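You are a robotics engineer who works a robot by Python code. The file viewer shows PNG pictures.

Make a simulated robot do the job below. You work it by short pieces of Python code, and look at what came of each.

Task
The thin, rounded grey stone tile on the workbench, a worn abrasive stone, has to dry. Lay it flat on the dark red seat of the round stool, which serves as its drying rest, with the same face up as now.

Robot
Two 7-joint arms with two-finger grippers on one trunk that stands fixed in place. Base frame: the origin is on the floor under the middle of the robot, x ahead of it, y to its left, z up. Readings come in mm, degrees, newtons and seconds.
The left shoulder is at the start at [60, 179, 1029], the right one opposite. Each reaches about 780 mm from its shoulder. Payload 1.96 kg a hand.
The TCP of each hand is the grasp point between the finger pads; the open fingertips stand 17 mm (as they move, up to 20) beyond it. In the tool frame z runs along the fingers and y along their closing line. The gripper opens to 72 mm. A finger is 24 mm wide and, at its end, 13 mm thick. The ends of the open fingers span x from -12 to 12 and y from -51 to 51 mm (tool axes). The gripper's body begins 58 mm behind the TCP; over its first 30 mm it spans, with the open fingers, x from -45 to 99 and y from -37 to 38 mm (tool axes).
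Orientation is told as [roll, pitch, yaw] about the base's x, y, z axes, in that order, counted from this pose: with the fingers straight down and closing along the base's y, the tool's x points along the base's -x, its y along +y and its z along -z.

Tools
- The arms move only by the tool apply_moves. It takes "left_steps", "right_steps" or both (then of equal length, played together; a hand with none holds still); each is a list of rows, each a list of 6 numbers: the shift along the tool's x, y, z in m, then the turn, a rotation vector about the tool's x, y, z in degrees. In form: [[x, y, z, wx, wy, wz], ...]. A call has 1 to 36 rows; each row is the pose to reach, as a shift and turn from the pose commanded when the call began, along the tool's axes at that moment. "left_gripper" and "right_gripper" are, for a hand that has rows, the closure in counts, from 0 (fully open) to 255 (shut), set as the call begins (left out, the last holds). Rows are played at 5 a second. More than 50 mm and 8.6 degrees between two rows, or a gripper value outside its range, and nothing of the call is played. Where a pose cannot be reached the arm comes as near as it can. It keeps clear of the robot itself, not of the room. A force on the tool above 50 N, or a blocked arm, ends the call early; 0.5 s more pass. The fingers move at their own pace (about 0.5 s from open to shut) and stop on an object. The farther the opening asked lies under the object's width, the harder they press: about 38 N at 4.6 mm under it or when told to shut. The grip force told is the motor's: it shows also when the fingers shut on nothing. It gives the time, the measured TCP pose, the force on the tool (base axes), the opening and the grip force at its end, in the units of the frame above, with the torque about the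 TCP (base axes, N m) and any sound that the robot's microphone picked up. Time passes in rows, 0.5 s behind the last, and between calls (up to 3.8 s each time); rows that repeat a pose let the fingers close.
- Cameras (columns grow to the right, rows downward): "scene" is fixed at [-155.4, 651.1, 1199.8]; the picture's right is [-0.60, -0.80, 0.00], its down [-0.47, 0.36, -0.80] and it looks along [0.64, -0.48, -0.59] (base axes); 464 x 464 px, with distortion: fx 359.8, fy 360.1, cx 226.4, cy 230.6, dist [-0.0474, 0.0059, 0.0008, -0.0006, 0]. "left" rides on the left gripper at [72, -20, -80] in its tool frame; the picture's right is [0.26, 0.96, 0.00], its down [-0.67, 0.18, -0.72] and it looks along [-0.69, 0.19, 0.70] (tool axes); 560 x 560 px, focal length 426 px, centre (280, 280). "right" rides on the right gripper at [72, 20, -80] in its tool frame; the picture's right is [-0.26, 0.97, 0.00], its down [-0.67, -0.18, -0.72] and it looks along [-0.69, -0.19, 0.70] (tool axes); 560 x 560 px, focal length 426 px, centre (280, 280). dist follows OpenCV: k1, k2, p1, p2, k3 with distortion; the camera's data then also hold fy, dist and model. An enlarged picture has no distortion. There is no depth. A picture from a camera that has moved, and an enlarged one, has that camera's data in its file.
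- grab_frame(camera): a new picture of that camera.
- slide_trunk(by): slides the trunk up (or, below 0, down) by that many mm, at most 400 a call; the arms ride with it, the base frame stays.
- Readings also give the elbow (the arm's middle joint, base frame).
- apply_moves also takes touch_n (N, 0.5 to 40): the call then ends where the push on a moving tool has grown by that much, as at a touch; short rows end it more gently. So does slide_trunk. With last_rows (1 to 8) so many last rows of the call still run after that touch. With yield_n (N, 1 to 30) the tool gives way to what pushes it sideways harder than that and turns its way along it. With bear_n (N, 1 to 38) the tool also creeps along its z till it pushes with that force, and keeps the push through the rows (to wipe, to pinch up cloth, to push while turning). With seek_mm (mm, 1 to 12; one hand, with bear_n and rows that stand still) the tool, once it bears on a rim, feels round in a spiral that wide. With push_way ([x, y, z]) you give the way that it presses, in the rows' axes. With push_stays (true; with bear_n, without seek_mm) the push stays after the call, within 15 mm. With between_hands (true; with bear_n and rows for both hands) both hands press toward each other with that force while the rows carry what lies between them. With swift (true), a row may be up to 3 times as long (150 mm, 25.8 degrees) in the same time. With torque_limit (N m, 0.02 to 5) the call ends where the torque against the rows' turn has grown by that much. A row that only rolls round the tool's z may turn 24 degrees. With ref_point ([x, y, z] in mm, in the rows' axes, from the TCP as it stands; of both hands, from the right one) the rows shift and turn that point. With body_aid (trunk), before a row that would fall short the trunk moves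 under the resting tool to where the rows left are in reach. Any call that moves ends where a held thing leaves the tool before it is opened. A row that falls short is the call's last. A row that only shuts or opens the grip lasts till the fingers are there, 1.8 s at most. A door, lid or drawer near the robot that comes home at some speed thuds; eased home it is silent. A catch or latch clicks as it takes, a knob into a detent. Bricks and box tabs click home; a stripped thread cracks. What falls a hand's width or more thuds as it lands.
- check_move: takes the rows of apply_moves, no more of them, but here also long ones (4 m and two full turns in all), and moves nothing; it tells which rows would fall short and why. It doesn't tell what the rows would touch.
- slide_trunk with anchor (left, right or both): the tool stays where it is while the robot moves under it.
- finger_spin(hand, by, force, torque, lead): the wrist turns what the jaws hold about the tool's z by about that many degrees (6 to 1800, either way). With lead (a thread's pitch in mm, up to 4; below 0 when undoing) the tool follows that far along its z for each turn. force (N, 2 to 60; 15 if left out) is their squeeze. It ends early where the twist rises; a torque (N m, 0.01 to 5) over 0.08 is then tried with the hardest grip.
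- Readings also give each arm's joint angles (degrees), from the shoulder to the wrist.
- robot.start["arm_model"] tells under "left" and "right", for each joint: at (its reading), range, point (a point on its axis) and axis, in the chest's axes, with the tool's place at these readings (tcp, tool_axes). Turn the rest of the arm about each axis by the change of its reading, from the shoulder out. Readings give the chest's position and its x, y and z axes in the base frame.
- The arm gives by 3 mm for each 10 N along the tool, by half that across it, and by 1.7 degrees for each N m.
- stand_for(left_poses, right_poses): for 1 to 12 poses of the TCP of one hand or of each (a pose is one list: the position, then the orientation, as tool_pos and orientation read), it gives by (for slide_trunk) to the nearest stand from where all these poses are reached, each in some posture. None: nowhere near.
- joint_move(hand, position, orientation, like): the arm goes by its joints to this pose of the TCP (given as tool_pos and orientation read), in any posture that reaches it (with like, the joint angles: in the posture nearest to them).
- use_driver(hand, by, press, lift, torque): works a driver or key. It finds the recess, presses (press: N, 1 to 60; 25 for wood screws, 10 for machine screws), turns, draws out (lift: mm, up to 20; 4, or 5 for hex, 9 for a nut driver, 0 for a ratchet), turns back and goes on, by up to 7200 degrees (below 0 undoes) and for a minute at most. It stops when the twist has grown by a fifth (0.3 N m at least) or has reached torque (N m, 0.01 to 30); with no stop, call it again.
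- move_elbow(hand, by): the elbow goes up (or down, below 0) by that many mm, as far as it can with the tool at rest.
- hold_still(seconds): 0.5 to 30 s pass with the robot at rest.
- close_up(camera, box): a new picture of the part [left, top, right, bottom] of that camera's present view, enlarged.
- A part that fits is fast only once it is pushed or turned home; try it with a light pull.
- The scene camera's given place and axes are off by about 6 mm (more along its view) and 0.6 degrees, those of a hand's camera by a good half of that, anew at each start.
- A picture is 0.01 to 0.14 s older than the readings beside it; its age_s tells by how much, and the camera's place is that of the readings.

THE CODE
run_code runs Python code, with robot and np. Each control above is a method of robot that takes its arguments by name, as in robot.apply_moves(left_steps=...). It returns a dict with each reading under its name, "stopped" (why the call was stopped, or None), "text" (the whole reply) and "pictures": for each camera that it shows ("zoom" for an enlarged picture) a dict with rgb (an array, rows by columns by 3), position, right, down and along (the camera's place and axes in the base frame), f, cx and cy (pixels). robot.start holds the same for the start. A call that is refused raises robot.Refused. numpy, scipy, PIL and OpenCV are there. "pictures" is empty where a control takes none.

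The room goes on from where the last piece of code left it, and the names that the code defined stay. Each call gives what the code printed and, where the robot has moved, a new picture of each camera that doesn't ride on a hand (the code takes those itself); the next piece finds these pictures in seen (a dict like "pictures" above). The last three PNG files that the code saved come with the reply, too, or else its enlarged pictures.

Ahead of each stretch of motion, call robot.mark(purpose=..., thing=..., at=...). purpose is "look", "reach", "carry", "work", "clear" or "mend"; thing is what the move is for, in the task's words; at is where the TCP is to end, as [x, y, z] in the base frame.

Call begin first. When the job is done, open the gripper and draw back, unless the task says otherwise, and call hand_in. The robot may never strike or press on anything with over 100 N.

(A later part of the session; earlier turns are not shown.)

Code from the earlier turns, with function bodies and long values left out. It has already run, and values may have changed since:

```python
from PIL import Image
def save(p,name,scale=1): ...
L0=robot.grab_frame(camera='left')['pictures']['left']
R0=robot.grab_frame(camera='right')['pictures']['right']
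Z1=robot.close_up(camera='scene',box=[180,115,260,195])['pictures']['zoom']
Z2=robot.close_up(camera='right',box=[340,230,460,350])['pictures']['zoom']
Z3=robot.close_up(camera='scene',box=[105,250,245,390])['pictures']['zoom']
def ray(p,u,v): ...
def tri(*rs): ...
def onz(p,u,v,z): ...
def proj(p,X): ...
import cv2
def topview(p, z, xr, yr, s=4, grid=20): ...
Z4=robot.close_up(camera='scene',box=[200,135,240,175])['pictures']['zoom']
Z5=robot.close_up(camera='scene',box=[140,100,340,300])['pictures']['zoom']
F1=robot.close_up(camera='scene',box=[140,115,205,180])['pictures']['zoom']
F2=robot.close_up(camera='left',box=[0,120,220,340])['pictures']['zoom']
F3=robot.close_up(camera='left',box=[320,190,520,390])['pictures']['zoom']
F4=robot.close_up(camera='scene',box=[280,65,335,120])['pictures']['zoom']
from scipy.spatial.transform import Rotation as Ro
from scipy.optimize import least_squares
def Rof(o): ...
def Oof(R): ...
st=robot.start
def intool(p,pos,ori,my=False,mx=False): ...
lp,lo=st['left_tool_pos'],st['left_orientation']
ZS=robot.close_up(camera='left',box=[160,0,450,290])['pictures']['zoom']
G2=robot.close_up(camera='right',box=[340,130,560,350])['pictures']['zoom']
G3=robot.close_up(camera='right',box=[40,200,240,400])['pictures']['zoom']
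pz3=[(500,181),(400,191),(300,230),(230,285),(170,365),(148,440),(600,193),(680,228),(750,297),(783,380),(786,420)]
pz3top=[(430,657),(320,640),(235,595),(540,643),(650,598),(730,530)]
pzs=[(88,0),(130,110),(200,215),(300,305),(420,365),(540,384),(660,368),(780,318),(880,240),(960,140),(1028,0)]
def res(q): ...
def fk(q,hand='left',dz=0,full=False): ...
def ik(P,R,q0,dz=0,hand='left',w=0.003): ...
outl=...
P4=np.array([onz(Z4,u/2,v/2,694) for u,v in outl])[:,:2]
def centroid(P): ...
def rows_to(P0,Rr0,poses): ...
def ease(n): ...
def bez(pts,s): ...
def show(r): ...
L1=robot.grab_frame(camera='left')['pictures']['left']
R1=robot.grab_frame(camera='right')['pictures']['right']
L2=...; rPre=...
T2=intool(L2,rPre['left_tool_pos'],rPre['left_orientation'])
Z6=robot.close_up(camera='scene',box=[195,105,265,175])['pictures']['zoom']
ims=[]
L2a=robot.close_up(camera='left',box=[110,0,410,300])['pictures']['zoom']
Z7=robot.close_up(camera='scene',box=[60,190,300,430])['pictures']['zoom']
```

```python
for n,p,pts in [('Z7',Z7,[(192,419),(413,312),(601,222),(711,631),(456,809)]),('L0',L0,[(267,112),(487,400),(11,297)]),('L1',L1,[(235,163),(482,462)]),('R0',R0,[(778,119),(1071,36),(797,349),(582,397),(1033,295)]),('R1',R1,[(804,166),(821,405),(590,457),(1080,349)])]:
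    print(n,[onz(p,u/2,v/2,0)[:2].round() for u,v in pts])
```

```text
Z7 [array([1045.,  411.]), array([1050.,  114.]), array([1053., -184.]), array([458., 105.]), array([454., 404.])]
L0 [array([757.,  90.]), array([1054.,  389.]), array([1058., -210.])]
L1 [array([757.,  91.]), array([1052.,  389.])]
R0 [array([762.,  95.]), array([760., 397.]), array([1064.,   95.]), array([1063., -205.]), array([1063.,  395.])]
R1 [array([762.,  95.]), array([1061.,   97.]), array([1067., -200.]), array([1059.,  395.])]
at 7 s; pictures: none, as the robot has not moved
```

```python
rp,ro=st['right_tool_pos'],st['right_orientation']
# shots: camera group, tool pose (None for scene)
shots={'S':('S',None),'L0':('L',(lp,lo)),'L1':('L',([447.0,326.6,753.2],[-0.1,0.1,0])),'L2':('L',(rPre['left_tool_pos'],rPre['left_orientation'])),
 'R0':('R',(rp,ro)),'R1':('R',([448.5,-70.8,795.5],[-0.2,0.1,0]))}
def O(shot,p,u,v,sc=2,sig=0.6): return (shot,p,u/sc,v/sc,sig)
W={ # name:(fixed z, obs)
'f1':(0,[O('S',Z7,192,419),O('L0',L0,487,400),O('L1',L1,482,462),O('R0',R0,1033,295),O('R1',R1,1080,349)]),
'f2':(0,[O('S',Z7,413,312),O('R0',R0,797,349),O('R1',R1,821,405),O('L0',F2,501,212,1.5,1.5)]),
'f3':(0,[O('S',Z7,601,222),O('L0',L0,11,297),O('R0',R0,582,397),O('R1',R1,590,457)]),
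'f4':(0,[O('L0',L0,267,112),O('L1',L1,235,163),O('R0',R0,778,119),O('R1',R1,804,166)]),
'dot':(None,[O('S',Z5,593,489),O('R0',R0,451,371),O('R1',R1,435,479)]),
'bc':(None,[O('S',Z5,625,625,2,1),O('R0',R0,528,126,2,1),O('R1',R1,524,216,2,1)]),
'bc2':(None,[O('S',Z5,790,566,2,1),O('R0',R0,282,161,2,1),O('R1',R1,229,254,2,1)]),
'sdhole':(None,[O('S',Z1,856,255,2,1),O('R0',R0,550,669),O('R1',R1,548,916)]),
'ring':(None,[O('S',Z1,504,319,2,1),O('R0',Z2,110,787,1.5,1.5),O('L2',L2a,151,474,2,1)]),
'spot':(None,[O('S',Z4,452,277,2,2),O('R0',Z2,263,686,1.5,1.5),O('L2',L2a,350,424,2,1.5)]),
'crumb':(None,[O('S',Z4,701,477,2,2),O('R0',Z2,308,350,1.5,1.5)]),
'o1':(None,[O('S',Z1,295,270,2,1),O('L2',L2a,566,733,2,1),O('R0',R0,808,729,2,1)]),
'o2':(None,[O('S',Z1,171,248,2,1),O('L2',L2a,687,782,2,1)]),
'gh':(None,[O('S',Z1,387,189,2,1.5),O('L2',L2a,276,759,2,2),O('R0',R0,735,767,2,1)]),
'ws':(None,[O('S',Z1,15,260,2,1),O('L2',L2a,797,759,2,1)]),
}
# tool points: (name, sign x, sign y, pose-of shot, obs)
TP=[('piv',1,-1,'L0',O('L0',L0,221,799)),('piv',1,1,'L0',O('L0',L0,831,872)),('piv',1,-1,'R0',O('R0',R0,244,924)),('piv',1,1,'R0',O('R0',R0,857,851)),
('piv',1,1,'L0',O('S',F1,270,292,800/464,1.5)),('piv',1,-1,'L0',O('S',F1,541,218,800/464,1.5)),('piv',1,1,'R0',O('S',F4,371,258,800/464,1.5)),('piv',1,-1,'R0',O('S',F4,567,214,800/464,1.5)),
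('pad',1,-1,'L0',O('L0',F2,495,545,1.5,1.5)),('pad',1,1,'L0',O('L0',F3,335,505,1.5,1.5)),('pad',-1,-1,'L0',O('L0',F2,495,738,1.5,1.5)),('pad',-1,1,'L0',O('L0',F3,212,672,1.5,1.5)),
('pad',1,-1,'R0',O('R0',G3,427,542,1.5,1.5)),('pad',-1,-1,'R0',O('R0',G3,559,706,1.5,1.5)),('pad',1,1,'R0',O('R0',G2,275,570,1.5,1.5)),('pad',-1,1,'R0',O('R0',G2,283,758,1.5,1.5)),
('led',1,1,'L0',O('L0',L0,748,1121,2,2)),('led',1,1,'L0',O('S',F1,408,155,800/464,1.5)),('led',1,1,'R0',O('S',F4,532,121,800/464,1.5)),('led',1,1,'L2',O('S',Z6,425,454,2,2)),
]
tinit={'piv':[10,25,-48],'pad':[8,29,-18],'led':[22,7,-68]}
def solveBA():
    global corr,toolpose,WP,TPs,BAq
    wn=list(W);tn=list(tinit);sn=[s for s in shots if s!='S']
    x0=np.r_[np.zeros(18),np.zeros(6*len(sn)),np.concatenate([tri(*[ray(o[1],o[2],o[3]) for o in W[n][1]])[0] for n in wn]),np.concatenate([tinit[n] for n in tn])]
    def tp(q,shot):
        i=18+6*sn.index(shot);pos,ori=shots[shot][1]
        return np.array(pos)+q[i:i+3],Ro.from_rotvec(np.radians(q[i+3:i+6])).as_matrix()@Rof(ori)
    def cam(q,shot,p):
        g=shots[shot][0];e=q[6*'SLR'.index(g):][:6];c=dict(p);E=Ro.from_rotvec(np.radians(e[3:])).as_matrix()
        if g=='S':
            c['position']=p['position']+e[:3]
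            for k in('right','down','along'):c[k]=E@p[k]
        else:
            P,R=tp(q,shot);c['position']=P+R@(np.array([72,-20 if g=='L' else 20,-80.])+e[:3])
            for k in('right','down','along'):c[k]=R@E@nom[g][k]
        return c
    b=18+6*len(sn)
    def f(q):
        out=[q[:3]/7,q[3:6]/0.6,q[6:9]/3.5,q[9:12]/0.35,q[12:15]/3.5,q[15:18]/0.35,q[18:b]/np.tile([.8,.8,.8,.07,.07,.07],len(sn))]
        for i,n in enumerate(wn):
            X=q[b+3*i:][:3]
            if W[n][0] is not None: out.append([(X[2]-W[n][0])/1.])
            for s,p,u,v,sg in W[n][1]: out.append((proj(cam(q,s,p),X)-[u,v])/sg)
        for n,sx,sy,ps,(s,p,u,v,sg) in TP:
            X=q[b+3*len(wn)+3*tn.index(n):][:3]*[sx,sy,1];P,R=tp(q,ps)
            out.append((proj(cam(q,s,p),P+R@X)-[u,v])/sg)
        return np.concatenate(out)
    s=least_squares(f,x0,loss='soft_l1');q=BAq=s.x
    cov=np.linalg.inv(s.jac.T@s.jac);sd=np.sqrt(np.diag(cov))
    print('rms',np.sqrt(np.mean(s.fun**2)),'max',np.abs(s.fun).max());print(q[:b].reshape(-1,6));print('sd L',sd[6:12])
    WP={n:q[b+3*i:][:3] for i,n in enumerate(wn)};TPs={n:q[b+3*len(wn)+3*i:][:3] for i,n in enumerate(tn)}
    for i,n in enumerate(wn):print(n,WP[n],sd[b+3*i:][:3])
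    print(TPs)
    corr=lambda shot,p:cam(q,shot,p);toolpose=lambda shot:tp(q,shot)
nom={'L':intool(L0,lp,lo),'R':intool(R0,rp,ro)}
solveBA()
```

```text
rms 0.486077177128549 max 3.3822483966895334
[[-0.19 -0.48  0.75  0.09 -0.42 -0.57]
 [-0.98  4.04 -2.77 -0.44 -0.19  0.12]
 [-0.37 -0.57  0.21 -0.15  0.02  0.01]
 [ 0.11 -0.04 -0.32  0.   -0.03  0.03]
 [-0.08  0.02  0.06  0.01  0.   -0.  ]
 [-0.05 -0.13 -0.05 -0.01  0.01 -0.01]
 [-0.15 -0.12 -0.08  0.03  0.07  0.03]
 [ 0.17  0.29  0.53 -0.02 -0.04 -0.04]]
sd L [0.72 0.24 1.79 0.1  0.19 0.13]
f1 [1060.77  398.36   -0.19] [4.04 2.11 0.98]
f2 [1061.38   99.75    0.  ] [4.03 2.05 0.96]
f3 [1061.75 -200.63    0.16] [4.01 2.4  1.  ]
f4 [761.19  98.96  -0.11] [3.11 1.7  0.98]
dot [ 721.68 -233.16  424.7 ] [2.74 1.69 2.63]
bc [ 563.39 -120.94  420.34] [2.3  1.37 3.17]
bc2 [ 541.59 -287.69  417.58] [2.42 2.37 3.89]
sdhole [ 737.08 -153.64  726.77] [1.98 1.2  1.61]
ring [804.08 -71.01 706.34] [1.7  0.95 1.37]
spot [789.28 -42.74 701.46] [1.76 0.88 1.34]
crumb [709.86 -27.91 701.57] [1.54 0.8  1.5 ]
o1 [840.47 -19.84 722.88] [1.93 0.9  1.5 ]
o2 [884.57  -4.21 720.09] [2.02 0.99 1.56]
gh [858.1  -66.97 731.71] [2.47 1.23 1.6 ]
ws [948.82  13.67 701.39] [2.26 1.12 1.66]
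{'piv': array([  8.67,  25.02, -51.47]), 'pad': array([  7.98,  28.95, -22.08]), 'led': array([ 23.99,   6.74, -73.2 ])}
at 7 s; pictures: none, as the robot has not moved
```

```python
ZT=706.7
cZ4=corr('S',Z4);cL2=corr('L2',L2);cL2a=corr('L2',L2a);cZ2=corr('R0',Z2)
P4=np.array([onz(cZ4,u/2,v/2,ZT) for u,v in outl])[:,:2];C,Ar=centroid(P4);print(C,Ar)
ims=[]
for p in (cL2,cZ2):
    im=topview(p,ZT,(680,800),(-80,50),s=6,grid=10)
    if p is cL2: im=np.clip(im*1.6,0,255).astype(np.uint8)
    for x,y in P4: cv2.circle(im,(int((50-y)*6),int((800-x)*6)),2,(255,0,0),-1)
    cv2.circle(im,(int((50-C[1])*6),int((800-C[0])*6)),4,(255,0,0),-1)
    ims.append(im)
Image.fromarray(np.hstack(ims)).save('top.png')
oL=[(325,0),(275,75),(252,150),(236,245),(243,278),(320,350),(480,425),(660,466),(850,480),(900,468),(968,436),(1020,375),(1053,328),(1068,260),(1078,190),(1072,130)]
PL=np.array([onz(cL2a,u/2,v/2,ZT) for u,v in oL])[:,:2]
for a in (12,15,18,21):
    n=np.array([np.sin(np.radians(a)),np.cos(np.radians(a))]);t=np.array([n[1],-n[0]])
    print(a,np.c_[(PL-C)@t,(PL-C)@n].round(1).tolist())
cZ3=corr('S',Z3);cZS=corr('L0',ZS);cL1=corr('L1',L1)
pl1=[(297,0),(312,70),(345,145),(400,215),(480,277),(560,304),(640,311),(720,292),(800,245),(870,180),(925,90),(960,0)]
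def res(q):
    cx,cy,z,r=q;out=[]
    for p,pts,dz_,dr in((cZ3,pz3,-3,-1),(cZ3,pz3top,-1,-3),(cZS,pzs,-4,0),(cL1,pl1,-4,0)):
        for u,v in pts:
            X=onz(p,u/2,v/2,z+dz_);out.append(np.hypot(X[0]-cx,X[1]-cy)-r-dr)
    return out
s=least_squares(res,[450,360,450,130]);print('stool',s.x,np.array(s.fun).round(1));STOOL=s.x
# fingertip silhouettes in the tool frame
tP,tR=toolpose('L0')
for p,pts in ((F2,[(370,76),(420,84),(450,110),(480,155),(497,210)]),(F3,[(420,97),(390,108),(365,130),(330,165),(290,225)])):
    c=corr('L0',p);ct=intool(c,tP,Oof(tR))
    for u,v in pts:
        o,d=ray(ct,u/1.5,v/1.5);f_=np.array([-np.cos(np.radians(46)),0,np.sin(np.radians(46))])
        X=o+d*(3-o@f_)/(d@f_);print(X,'height',-(X[0]*np.sin(np.radians(46))+X[2]*np.cos(np.radians(46))).round(1))
```

```text
[732.71  -5.76] 3809.347168996728
12 [[-25.3, -21.4], [-15.9, -25.1], [-5.4, -27.6], [10.7, -30.5], [16.8, -30.6], [28.6, -24.9], [38.2, -9.7], [37.8, 8.5], [29.4, 26.0], [23.5, 29.2], [12.8, 31.9], [-0.9, 31.3], [-9.4, 30.4], [-18.8, 27.4], [-26.8, 24.6], [-32.3, 21.8]]
15 [[-24.2, -22.7], [-14.5, -25.9], [-3.9, -27.9], [12.3, -29.9], [18.4, -29.7], [29.9, -23.4], [38.7, -7.7], [37.3, 10.4], [28.0, 27.5], [21.9, 30.3], [11.1, 32.6], [-2.5, 31.2], [-11.0, 29.8], [-20.2, 26.4], [-28.0, 23.2], [-33.4, 20.1]]
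18 [[-23.0, -23.9], [-13.2, -26.6], [-2.5, -28.0], [13.8, -29.2], [19.9, -28.7], [31.1, -21.8], [39.0, -5.7], [36.7, 12.4], [26.5, 28.9], [20.3, 31.5], [9.4, 33.1], [-4.1, 31.0], [-12.5, 29.2], [-21.5, 25.3], [-29.2, 21.7], [-34.4, 18.3]]
21 [[-21.7, -25.1], [-11.7, -27.3], [-1.0, -28.1], [15.4, -28.4], [21.4, -27.6], [32.2, -20.1], [39.3, -3.6], [36.0, 14.3], [25.0, 30.3], [18.6, 32.5], [7.6, 33.5], [-5.7, 30.7], [-14.0, 28.5], [-22.8, 24.2], [-30.3, 20.1], [-35.3, 16.5]]
stool [454.58 362.08 451.86 130.81] [-0.7  1.3  1.5 -0.4 -0.   0.7 -0.5 -1.1 -1.6  0.5  2.2 -1.  -1.4 -1.9
 -0.4  1.3  2.3 -0.3  0.6  0.5 -0.1  0.   0.1  0.4  1.5  2.   1.7  0.7
 -1.2 -0.2  0.1 -1.1 -0.6 -1.2  0.6  0.5 -1.  -0.5 -1.9 -1.4]
[ 10.47 -45.29  14.28] height -17.5
[ 10.63 -42.25  14.43] height -17.7
[  9.76 -40.19  13.6 ] height -16.5
[  8.03 -37.91  11.92] height -14.1
[  5.69 -36.29   9.67] height -10.8
[10.59 42.03 14.4 ] height -17.6
[ 9.75 40.03 13.59] height -16.5
[ 8.45 38.56 12.33] height -14.6
[ 6.44 36.55 10.39] height -11.9
[ 3.23 34.54  7.29] height -7.4
at 7 s; pictures: top.png
```

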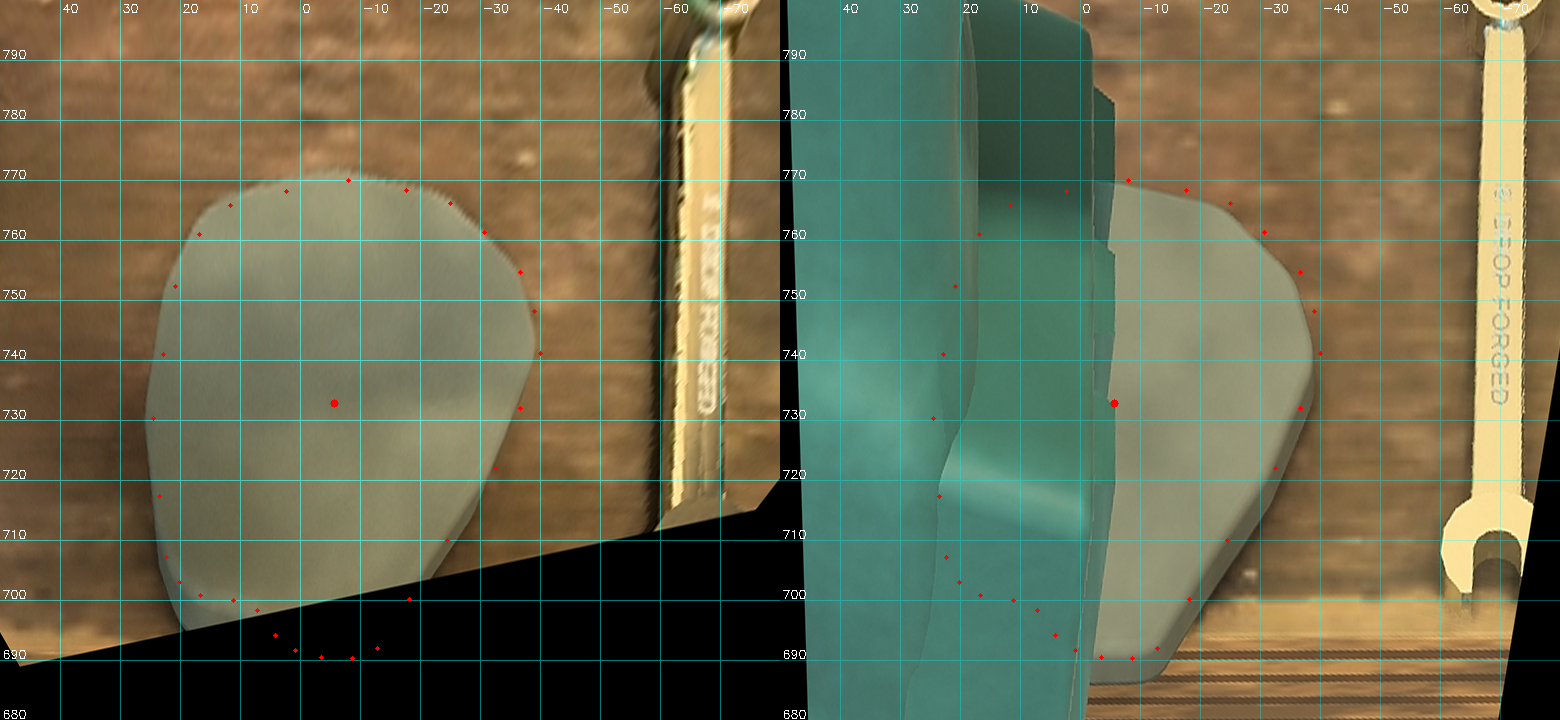

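```python
P0,Rr0=toolpose('L2');o0=Oof(Rr0);o1=np.array([0,-43,-16.])
G=np.array([737.9,-5.6,725.])
poses=[(bez([P0,[737.9,-5.6,742],G],s),Rof(o0+(o1-o0)*min(1,s*1.3))) for s in np.linspace(0,1,9)[1:]]
poses+=[(G-[0,0,d],Rof(o1)) for d in (1.5,2.5,3.5,4.3,5.1,5.9,6.7,7.5,8.3,9.1,10)]
rows=rows_to(P0,Rr0,poses)
c=robot.check_move(left_steps=rows)['text'];print(c)
if 'every row' in c:
    robot.mark(purpose='reach',thing='thin grey stone tile',at=[738,-6,720])
    r=robot.apply_moves(left_steps=rows,touch_n=2.5);show(r);rT=r;print(r['text'])
    L3=robot.grab_frame(camera='left')['pictures']['left']
    Image.fromarray(cv2.resize(np.clip(L3['rgb']*1.4,0,255).astype(np.uint8)[::-1,::-1],None,fx=2,fy=2,interpolation=cv2.INTER_CUBIC)).save('L3.png')
    Z8=robot.close_up(camera='scene',box=[190,115,260,185])['pictures']['zoom'];save(Z8,'Z8.png',2)
```

```text
every row is in reach
stopped stopped in row 19 (left hand): the force on the tool changed by as much as was asked; the commanded pose now lies on the row's line, as far along as the tool got
t 11.2
left_tool_pos [738.1, -6.6, 717.3]
left_orientation [0.0, -43.0, -16.0]
left_contact_force [-0.2, -0.8, 0.7]
left_torque [0.05, -0.04, -0.02]
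left_gripper_width 71.8
left_finger_force 0.0
left_joint angles [-12.9, 73.0, 5.8, 38.7, -7.2, 25.4, 1.6]
chest position [2.0, -0.7, 893.1]
t: 11.2
left_tool_pos: [738.1, -6.6, 717.3]
left_orientation: [0.0, -43.0, -16.0]
left_contact_force: [-0.2, -0.8, 0.7]
left_torque: [0.05, -0.04, -0.02]
left_gripper_width: 71.8
left_finger_force: 0.0
left_joint angles: [-12.9, 73.0, 5.8, 38.7, -7.2, 25.4, 1.6]
left_elbow: [320.6, 114.8, 939.8]
right_tool_pos: [448.5, -70.9, 794.4]
right_orientation: [-0.2, 0.1, 0.0]
right_contact_force: [0.1, 0.0, 0.8]
right_torque: [-0.02, 0.0, -0.02]
right_gripper_width: 71.8
right_finger_force: 0.0
right_joint angles: [-15.3, 19.9, 0.4, 105.0, -0.3, 55.1, 15.8]
right_elbow: [181.3, -147.9, 1137.1]
left joints allow a turn about the tool's z of: [190.0, -190.0]
trunk travel left (down, up): [-439.0, 551.0]
chest position: [2.0, -0.7, 893.1]
chest axes: [[1.0, 0.0, -0.0024], [0.0, 1.0, 0.0002], [0.0024, -0.0002, 1.0]]
stopped in row 19 (left hand): the force on the tool changed by as much as was asked; the commanded pose now lies on the row's line, as far along as the tool got
at 11 s; pictures: scene, L3.png, Z8.png
```

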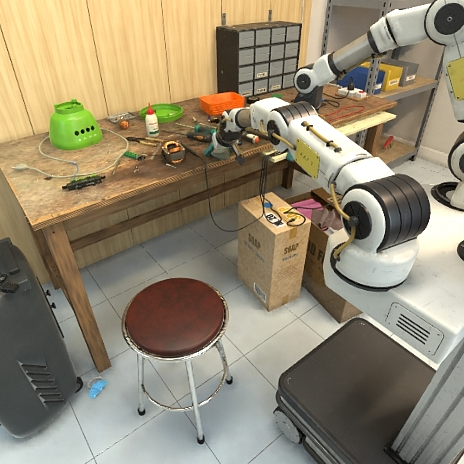

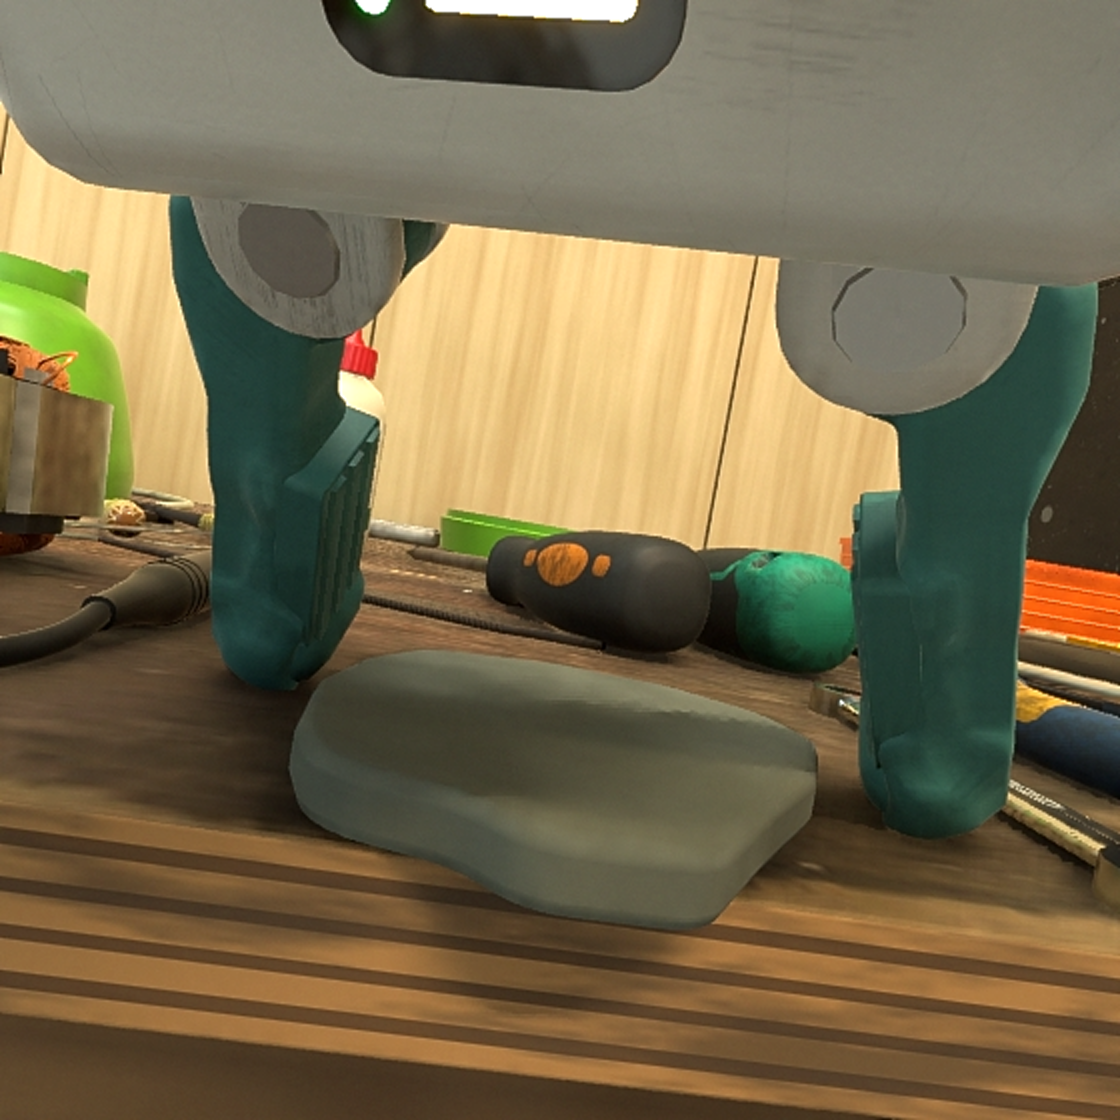

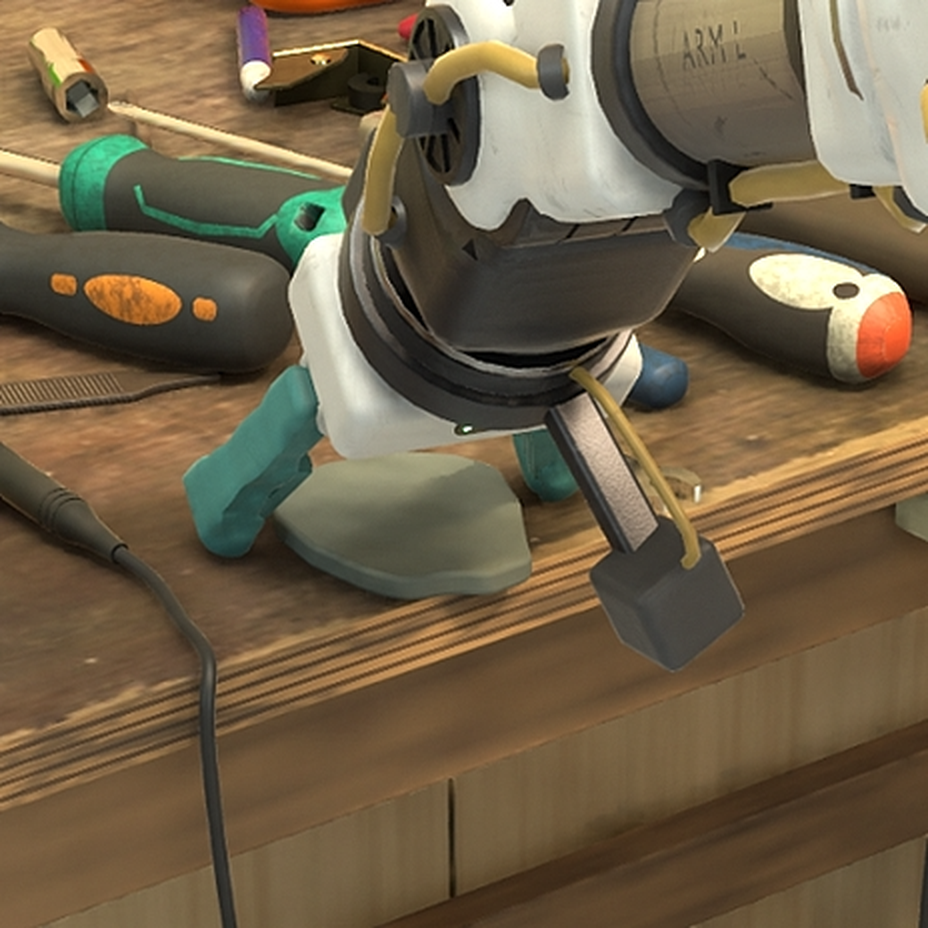

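```python
def pose(r): return np.array(r['left_tool_pos']),Rof(r['left_orientation'])
def shotL(name,gain=1.4):
    p=robot.grab_frame(camera='left')['pictures']['left']
    Image.fromarray(cv2.resize(np.clip(p['rgb']*gain,0,255).astype(np.uint8)[::-1,::-1],None,fx=2,fy=2,interpolation=cv2.INTER_CUBIC)).save(name);return p
P0,Rr0=pose(rT)
robot.mark(purpose='reach',thing='thin grey stone tile',at=[738,-6.6,718])
r=robot.apply_moves(left_steps=rows_to(P0,Rr0,[(P0+[0,0,d],Rr0) for d in (0.2,0.4,0.4)]),left_gripper=44);show(r);rG=r
L4=shotL('L4.png')
Z8=robot.close_up(camera='scene',box=[190,115,260,185])['pictures']['zoom'];save(Z8,'Z8.png',2)
```

```text
stopped None
t 12.7
left_tool_pos [737.6, -4.2, 719.2]
left_orientation [0.0, -43.0, -16.1]
left_contact_force [2.1, 0.3, 3.9]
left_torque [0.03, -0.02, -0.01]
left_gripper_width 62.0
left_finger_force 13.1
left_joint angles [-12.8, 72.7, 5.9, 39.1, -7.2, 25.3, 1.4]
chest position [1.9, -0.6, 893.2]
at 13 s; pictures: scene, L4.png, Z8.png
```

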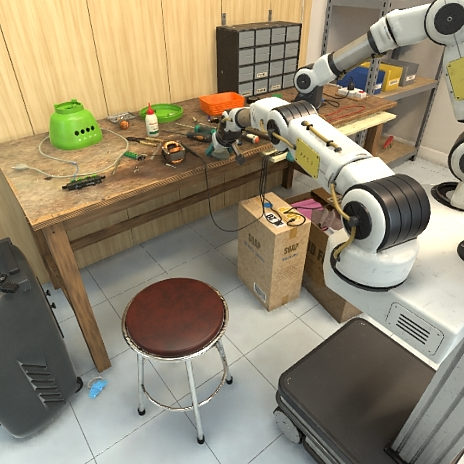

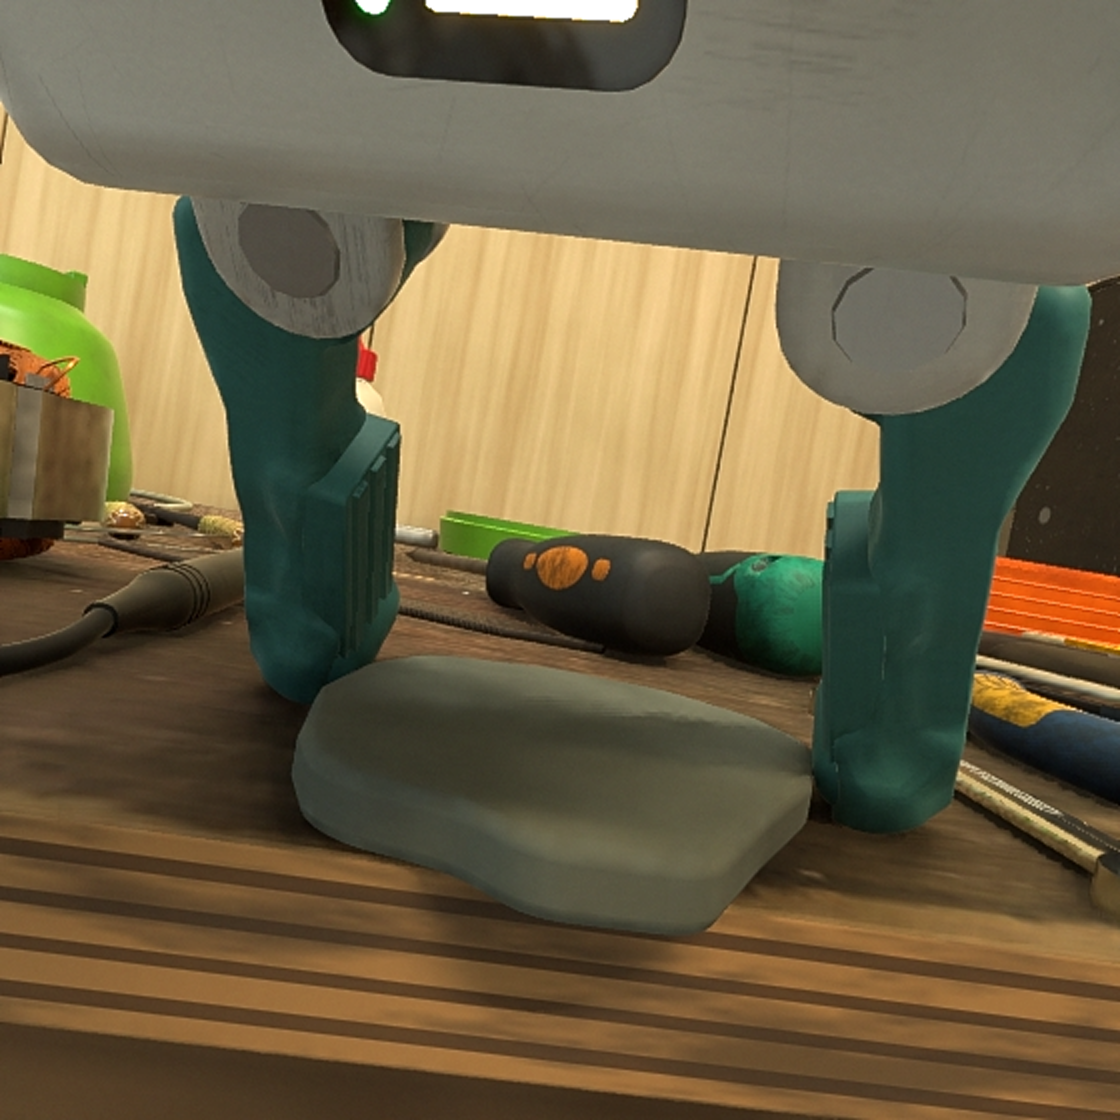

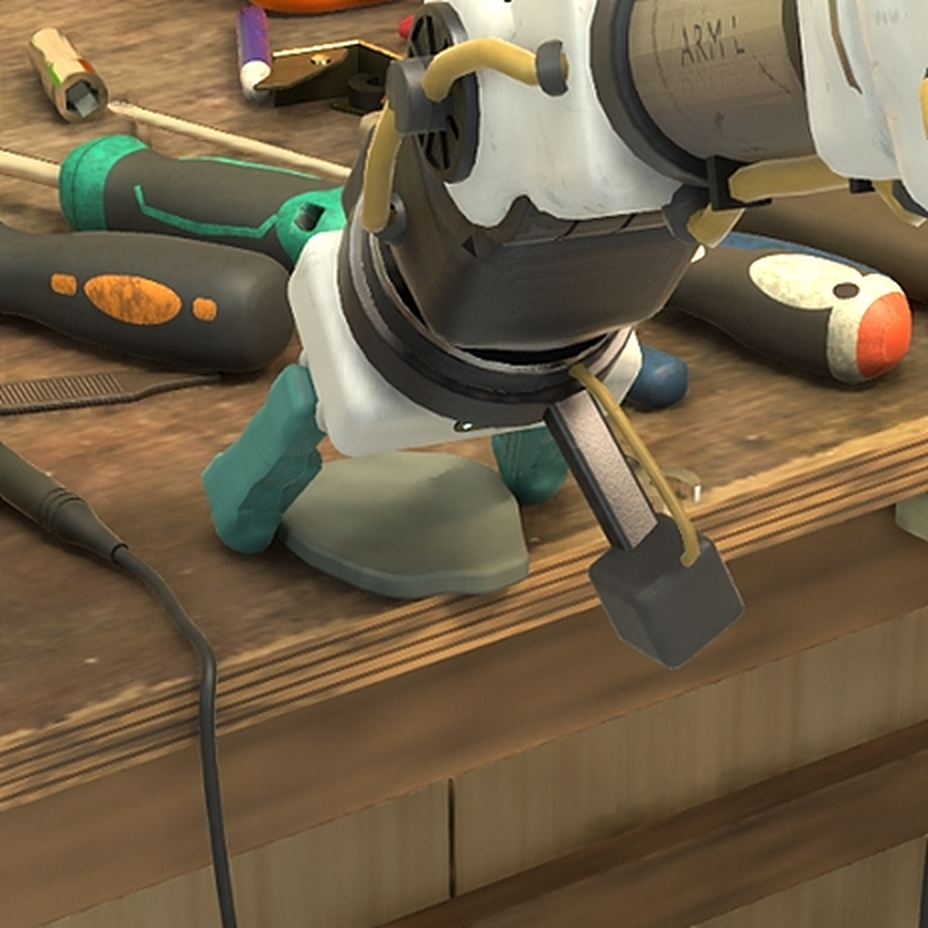

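```python
P0,Rr0=pose(rG)
robot.mark(purpose='carry',thing='thin grey stone tile',at=[738,-5,731])
r=robot.apply_moves(left_steps=rows_to(P0,Rr0,[(P0+[0,0,d],Rr0) for d in (1.5,4.5,8.5,11.5,13)]));show(r);rU=r
L5=shotL('L5.png')
Z8=robot.close_up(camera='scene',box=[190,115,260,185])['pictures']['zoom'];save(Z8,'Z8.png',2)
```

```text
stopped None
t 14.1
left_tool_pos [737.7, -5.4, 732.7]
left_orientation [-0.1, -43.0, -16.0]
left_contact_force [-0.2, 0.5, -0.2]
left_torque [0.01, -0.01, 0.06]
left_gripper_width 62.0
left_finger_force 12.5
left_joint angles [-12.8, 71.0, 6.0, 39.7, -7.1, 26.3, 1.4]
chest position [2.2, -0.6, 893.1]
at 14 s; pictures: scene, L5.png, Z8.png
```

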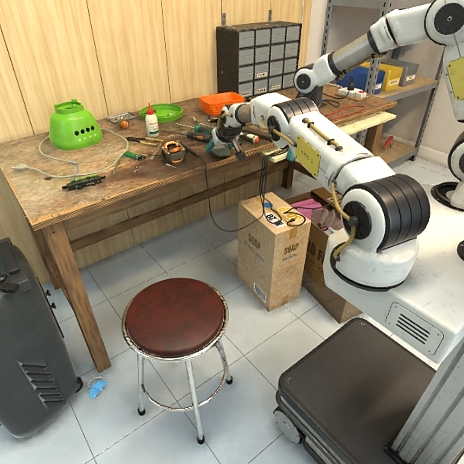

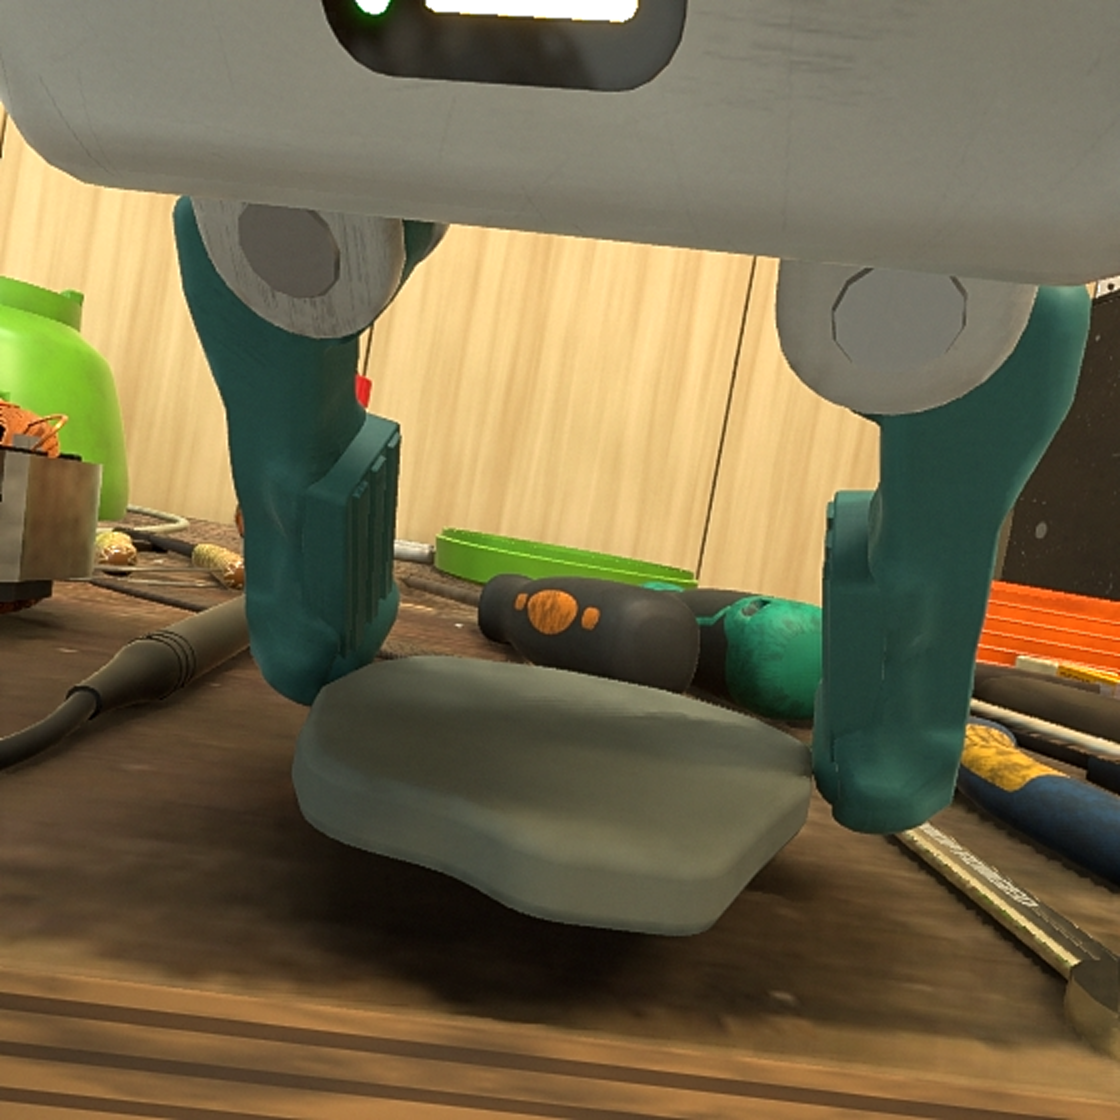

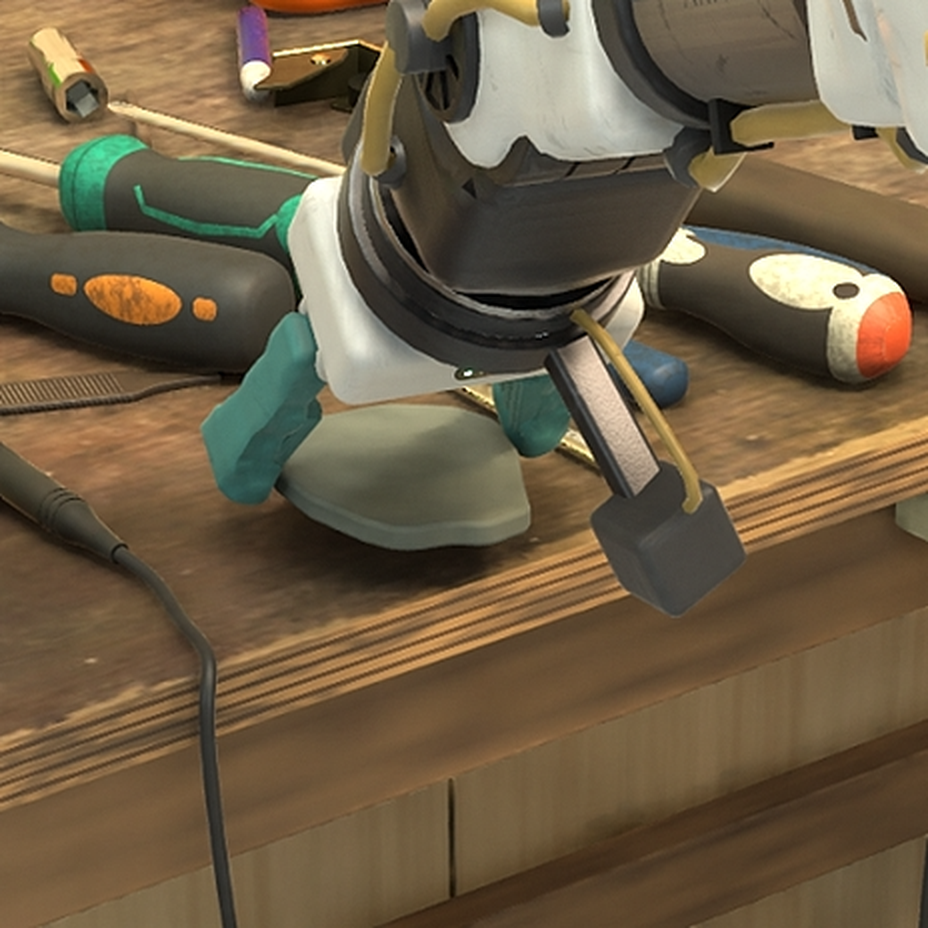

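```python
L6=robot.grab_frame(camera='left');print(L6.get('t'));L6=L6['pictures']['left']
def edge(p,u,v0,v1):
    a=p['rgb'][v0:v1,u-3:u+4].astype(float).mean(1);g=a[:,1]/(a[:,0]+1);d=np.abs(np.diff(g));i=d.argmax();w=d[max(i-1,0):i+2];return round(v0+(np.arange(max(i-1,0),max(i-1,0)+len(w))*w).sum()/w.sum(),2)
for p in (L4,L5,L6): print(edge(p,230,85,105),edge(p,360,125,145))
P0,Rr0=pose(rU);o0=Oof(Rr0);o1=np.array([0,-43,22.])
END=np.array([459,364,493.])
ctrl=[P0,[700,0,785],[459,364,790],END]
ss=np.linspace(0,1,400);cv=np.array([bez(ctrl,s) for s in ss]);al=np.r_[0,np.cumsum(np.linalg.norm(np.diff(cv,axis=0),axis=1))];print(al[-1])
poses=[(bez(ctrl,np.interp(e*al[-1],al,ss)),Rof(o0+(o1-o0)*np.sin(e*np.pi/2))) for e in ease(24)]
print(np.array([p for p,_ in poses]).round())
rows=rows_to(P0,Rr0,poses)
print(robot.check_move(left_steps=rows+rows_to(P0,Rr0,[(END-[0,0,35],Rof(o1))]))['text'])
```

```text
None
91.91 129.16
91.33 128.74
91.35 128.67
613.9038017265723
[[736.  -5. 735.]
 [731.  -2. 740.]
 [722.   5. 746.]
 [710.  17. 752.]
 [696.  33. 756.]
 [679.  54. 759.]
 [660.  77. 760.]
 [640. 104. 759.]
 [619. 133. 756.]
 [597. 163. 749.]
 [575. 194. 739.]
 [553. 225. 726.]
 [533. 255. 709.]
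 [514. 282. 688.]
 [498. 307. 664.]
 [484. 326. 637.]
 [474. 341. 609.]
 [467. 352. 581.]
 [463. 358. 556.]
 [461. 362. 534.]
 [460. 363. 516.]
 [459. 364. 503.]
 [459. 364. 496.]
 [459. 364. 493.]]
every row is in reach
at 14 s; pictures: scene
```

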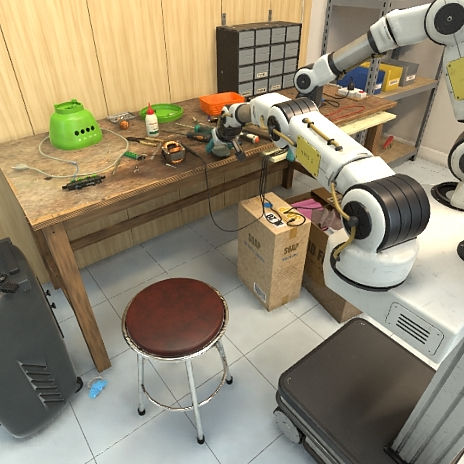

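```python
r=robot.hold_still(seconds=1.0);show(r)
L7=robot.grab_frame(camera='left')['pictures']['left'];e1,e2=edge(L7,230,85,105),edge(L7,360,125,145);print(e1,e2)
if abs(e1-91.34)<0.35 and abs(e2-128.7)<0.35:
    robot.mark(purpose='carry',thing='thin grey stone tile',at=[459,364,471])
    r=robot.apply_moves(left_steps=rows);show(r);rC=r
    L8=shotL('L8.png',1.2)
    Z9=robot.close_up(camera='scene',box=[115,250,235,370])['pictures']['zoom'];save(Z9,'Z9.png',2)
```

```text
stopped None
t 15.1
left_tool_pos [737.7, -5.8, 732.4]
left_orientation [-0.1, -42.9, -16.1]
left_contact_force [-0.1, 0.2, -0.4]
left_torque [0.01, 0.04, 0.0]
left_gripper_width 62.0
left_finger_force 12.9
left_joint angles [-12.9, 71.1, 6.0, 39.6, -7.1, 26.4, 1.5]
chest position [2.2, -0.6, 893.1]
91.32 128.38
stopped stopped in row 24 (left hand): the held thing left the tool; the commanded pose is now the measured one
t 20.1
left_tool_pos [459.4, 365.4, 494.5]
left_orientation [0.1, -42.9, 21.7]
left_contact_force [-0.3, 0.0, 0.1]
left_torque [-0.02, 0.0, -0.02]
left_gripper_width 57.6
left_finger_force 0.0
left_joint angles [10.5, 73.6, -14.4, 106.6, -7.7, -42.8, 20.2]
chest position [1.6, 1.1, 894.2]
at 20 s; pictures: scene, L8.png, Z9.png
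```

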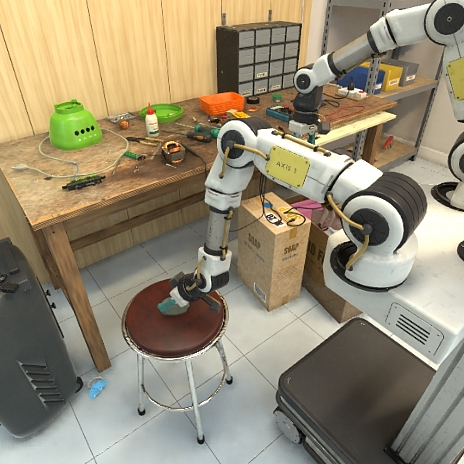

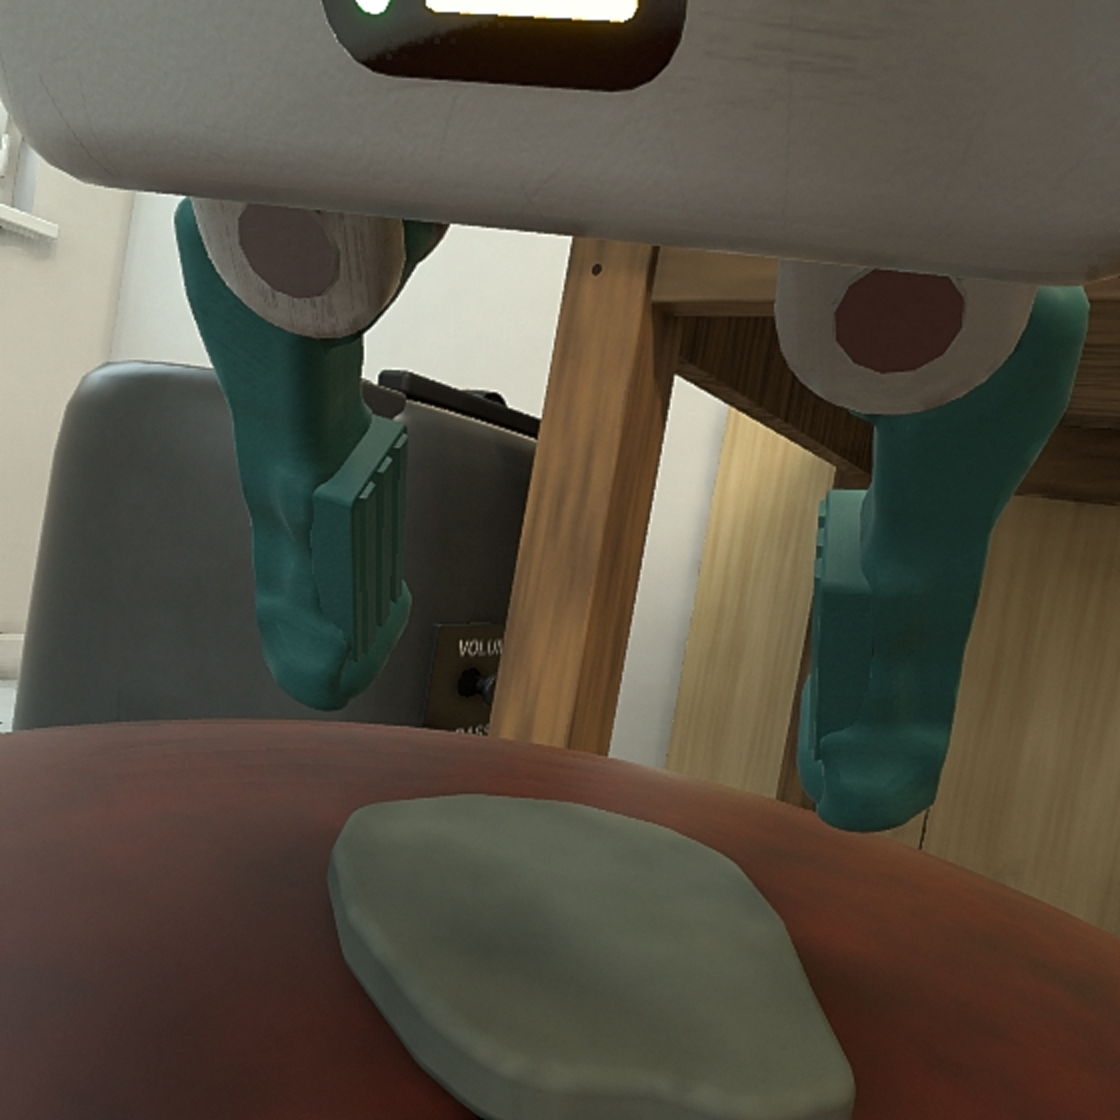

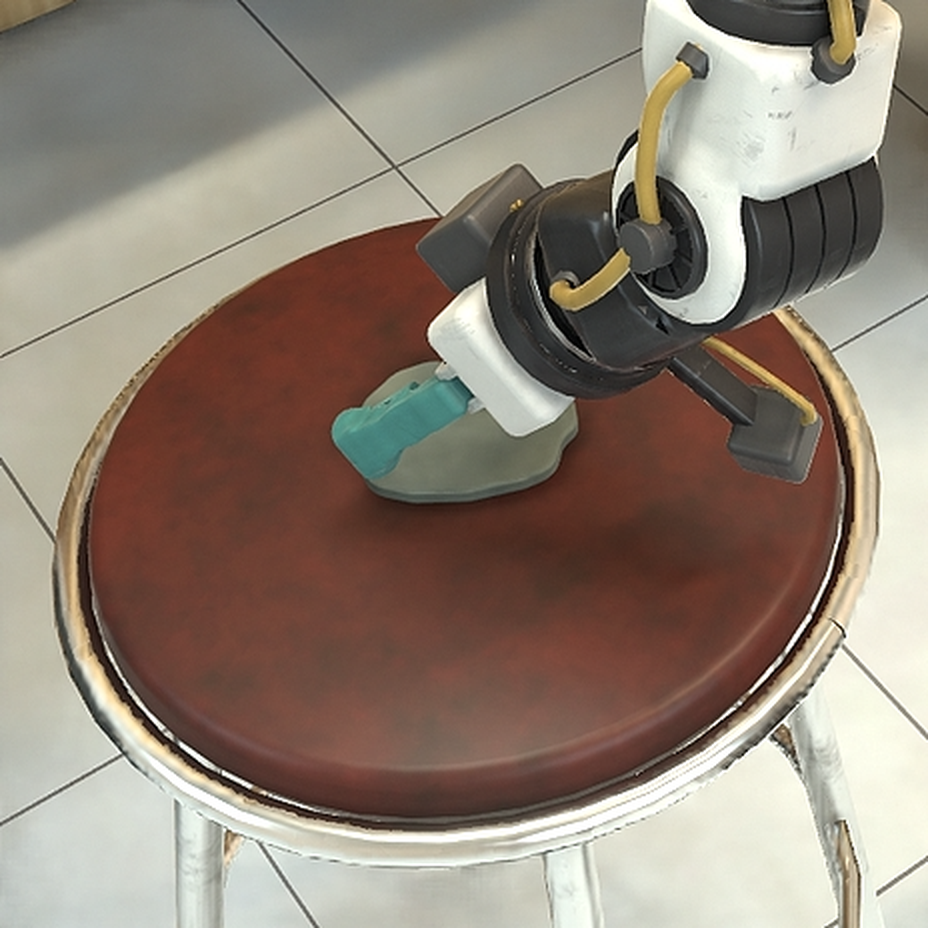

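```python
print(rC['text'])
P0,Rr0=pose(rC)
h=np.array([np.cos(np.radians(22)),np.sin(np.radians(22)),0])
OUT=P0-25*h+[0,0,150]
rows=rows_to(P0,Rr0,[(bez([P0,P0+[0,0,80],OUT],s),Rr0) for s in ease(8)])
c=robot.check_move(left_steps=rows)['text'];print(c)
if 'every row' in c:
    robot.mark(purpose='clear',thing='thin grey stone tile',at=[float(v) for v in OUT.round()])
    r=robot.apply_moves(left_steps=rows,left_gripper=0);show(r)
Z10=robot.close_up(camera='scene',box=[150,280,200,330])['pictures']['zoom']
Z11=robot.close_up(camera='scene',box=[105,250,245,390])['pictures']['zoom']
Z12=robot.close_up(camera='scene',box=[180,115,260,195])['pictures']['zoom']
a=topview(cZ4,ZT,(673,793),(-66,54),s=6,grid=20);b=topview(corr('S',Z10),458,(395,515),(302,422),s=6,grid=20)
Image.fromarray(np.hstack([a,b])).save('top.png');save(Z11,'Z11.png',2)
Image.fromarray(np.hstack([Z1['rgb'],Z12['rgb']])).save('cmp.png')
```

```text
t: 20.1
left_tool_pos: [459.4, 365.4, 494.5]
left_orientation: [0.1, -42.9, 21.7]
left_contact_force: [-0.3, 0.0, 0.1]
left_torque: [-0.02, 0.0, -0.02]
left_gripper_width: 57.6
left_finger_force: 0.0
left_joint angles: [10.5, 73.6, -14.4, 106.6, -7.7, -42.8, 20.2]
left_elbow: [320.4, 235.2, 938.8]
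right_tool_pos: [447.8, -69.4, 795.1]
right_orientation: [-0.2, 0.1, 0.0]
right_contact_force: [1.0, -0.3, 0.0]
right_torque: [0.02, -0.01, -0.03]
right_gripper_width: 71.8
right_finger_force: 0.1
right_joint angles: [-15.3, 20.0, 0.4, 104.9, -0.3, 55.1, 15.8]
right_elbow: [179.4, -144.1, 1135.1]
left joints allow a turn about the tool's z of: [150.0, -300.0]
trunk travel left (down, up): [-439.0, 551.0]
chest position: [1.6, 1.1, 894.2]
chest axes: [[1.0, 0.0, -0.002], [0.0, 1.0, -0.0008], [0.002, 0.0008, 1.0]]
stopped in row 24 (left hand): the held thing left the tool; the commanded pose is now the measured one
every row is in reach
stopped None
t 22.2
left_tool_pos [435.4, 354.8, 644.7]
left_orientation [0.0, -42.7, 21.7]
left_contact_force [-0.5, -0.6, 0.5]
left_torque [-0.02, 0.0, 0.01]
left_gripper_width 72.0
left_finger_force 0.0
left_joint angles [8.6, 40.0, -17.7, 131.1, -15.4, -34.2, 20.1]
chest position [1.4, 1.0, 894.2]
at 22 s; pictures: scene, top.png, Z11.png, cmp.png
```

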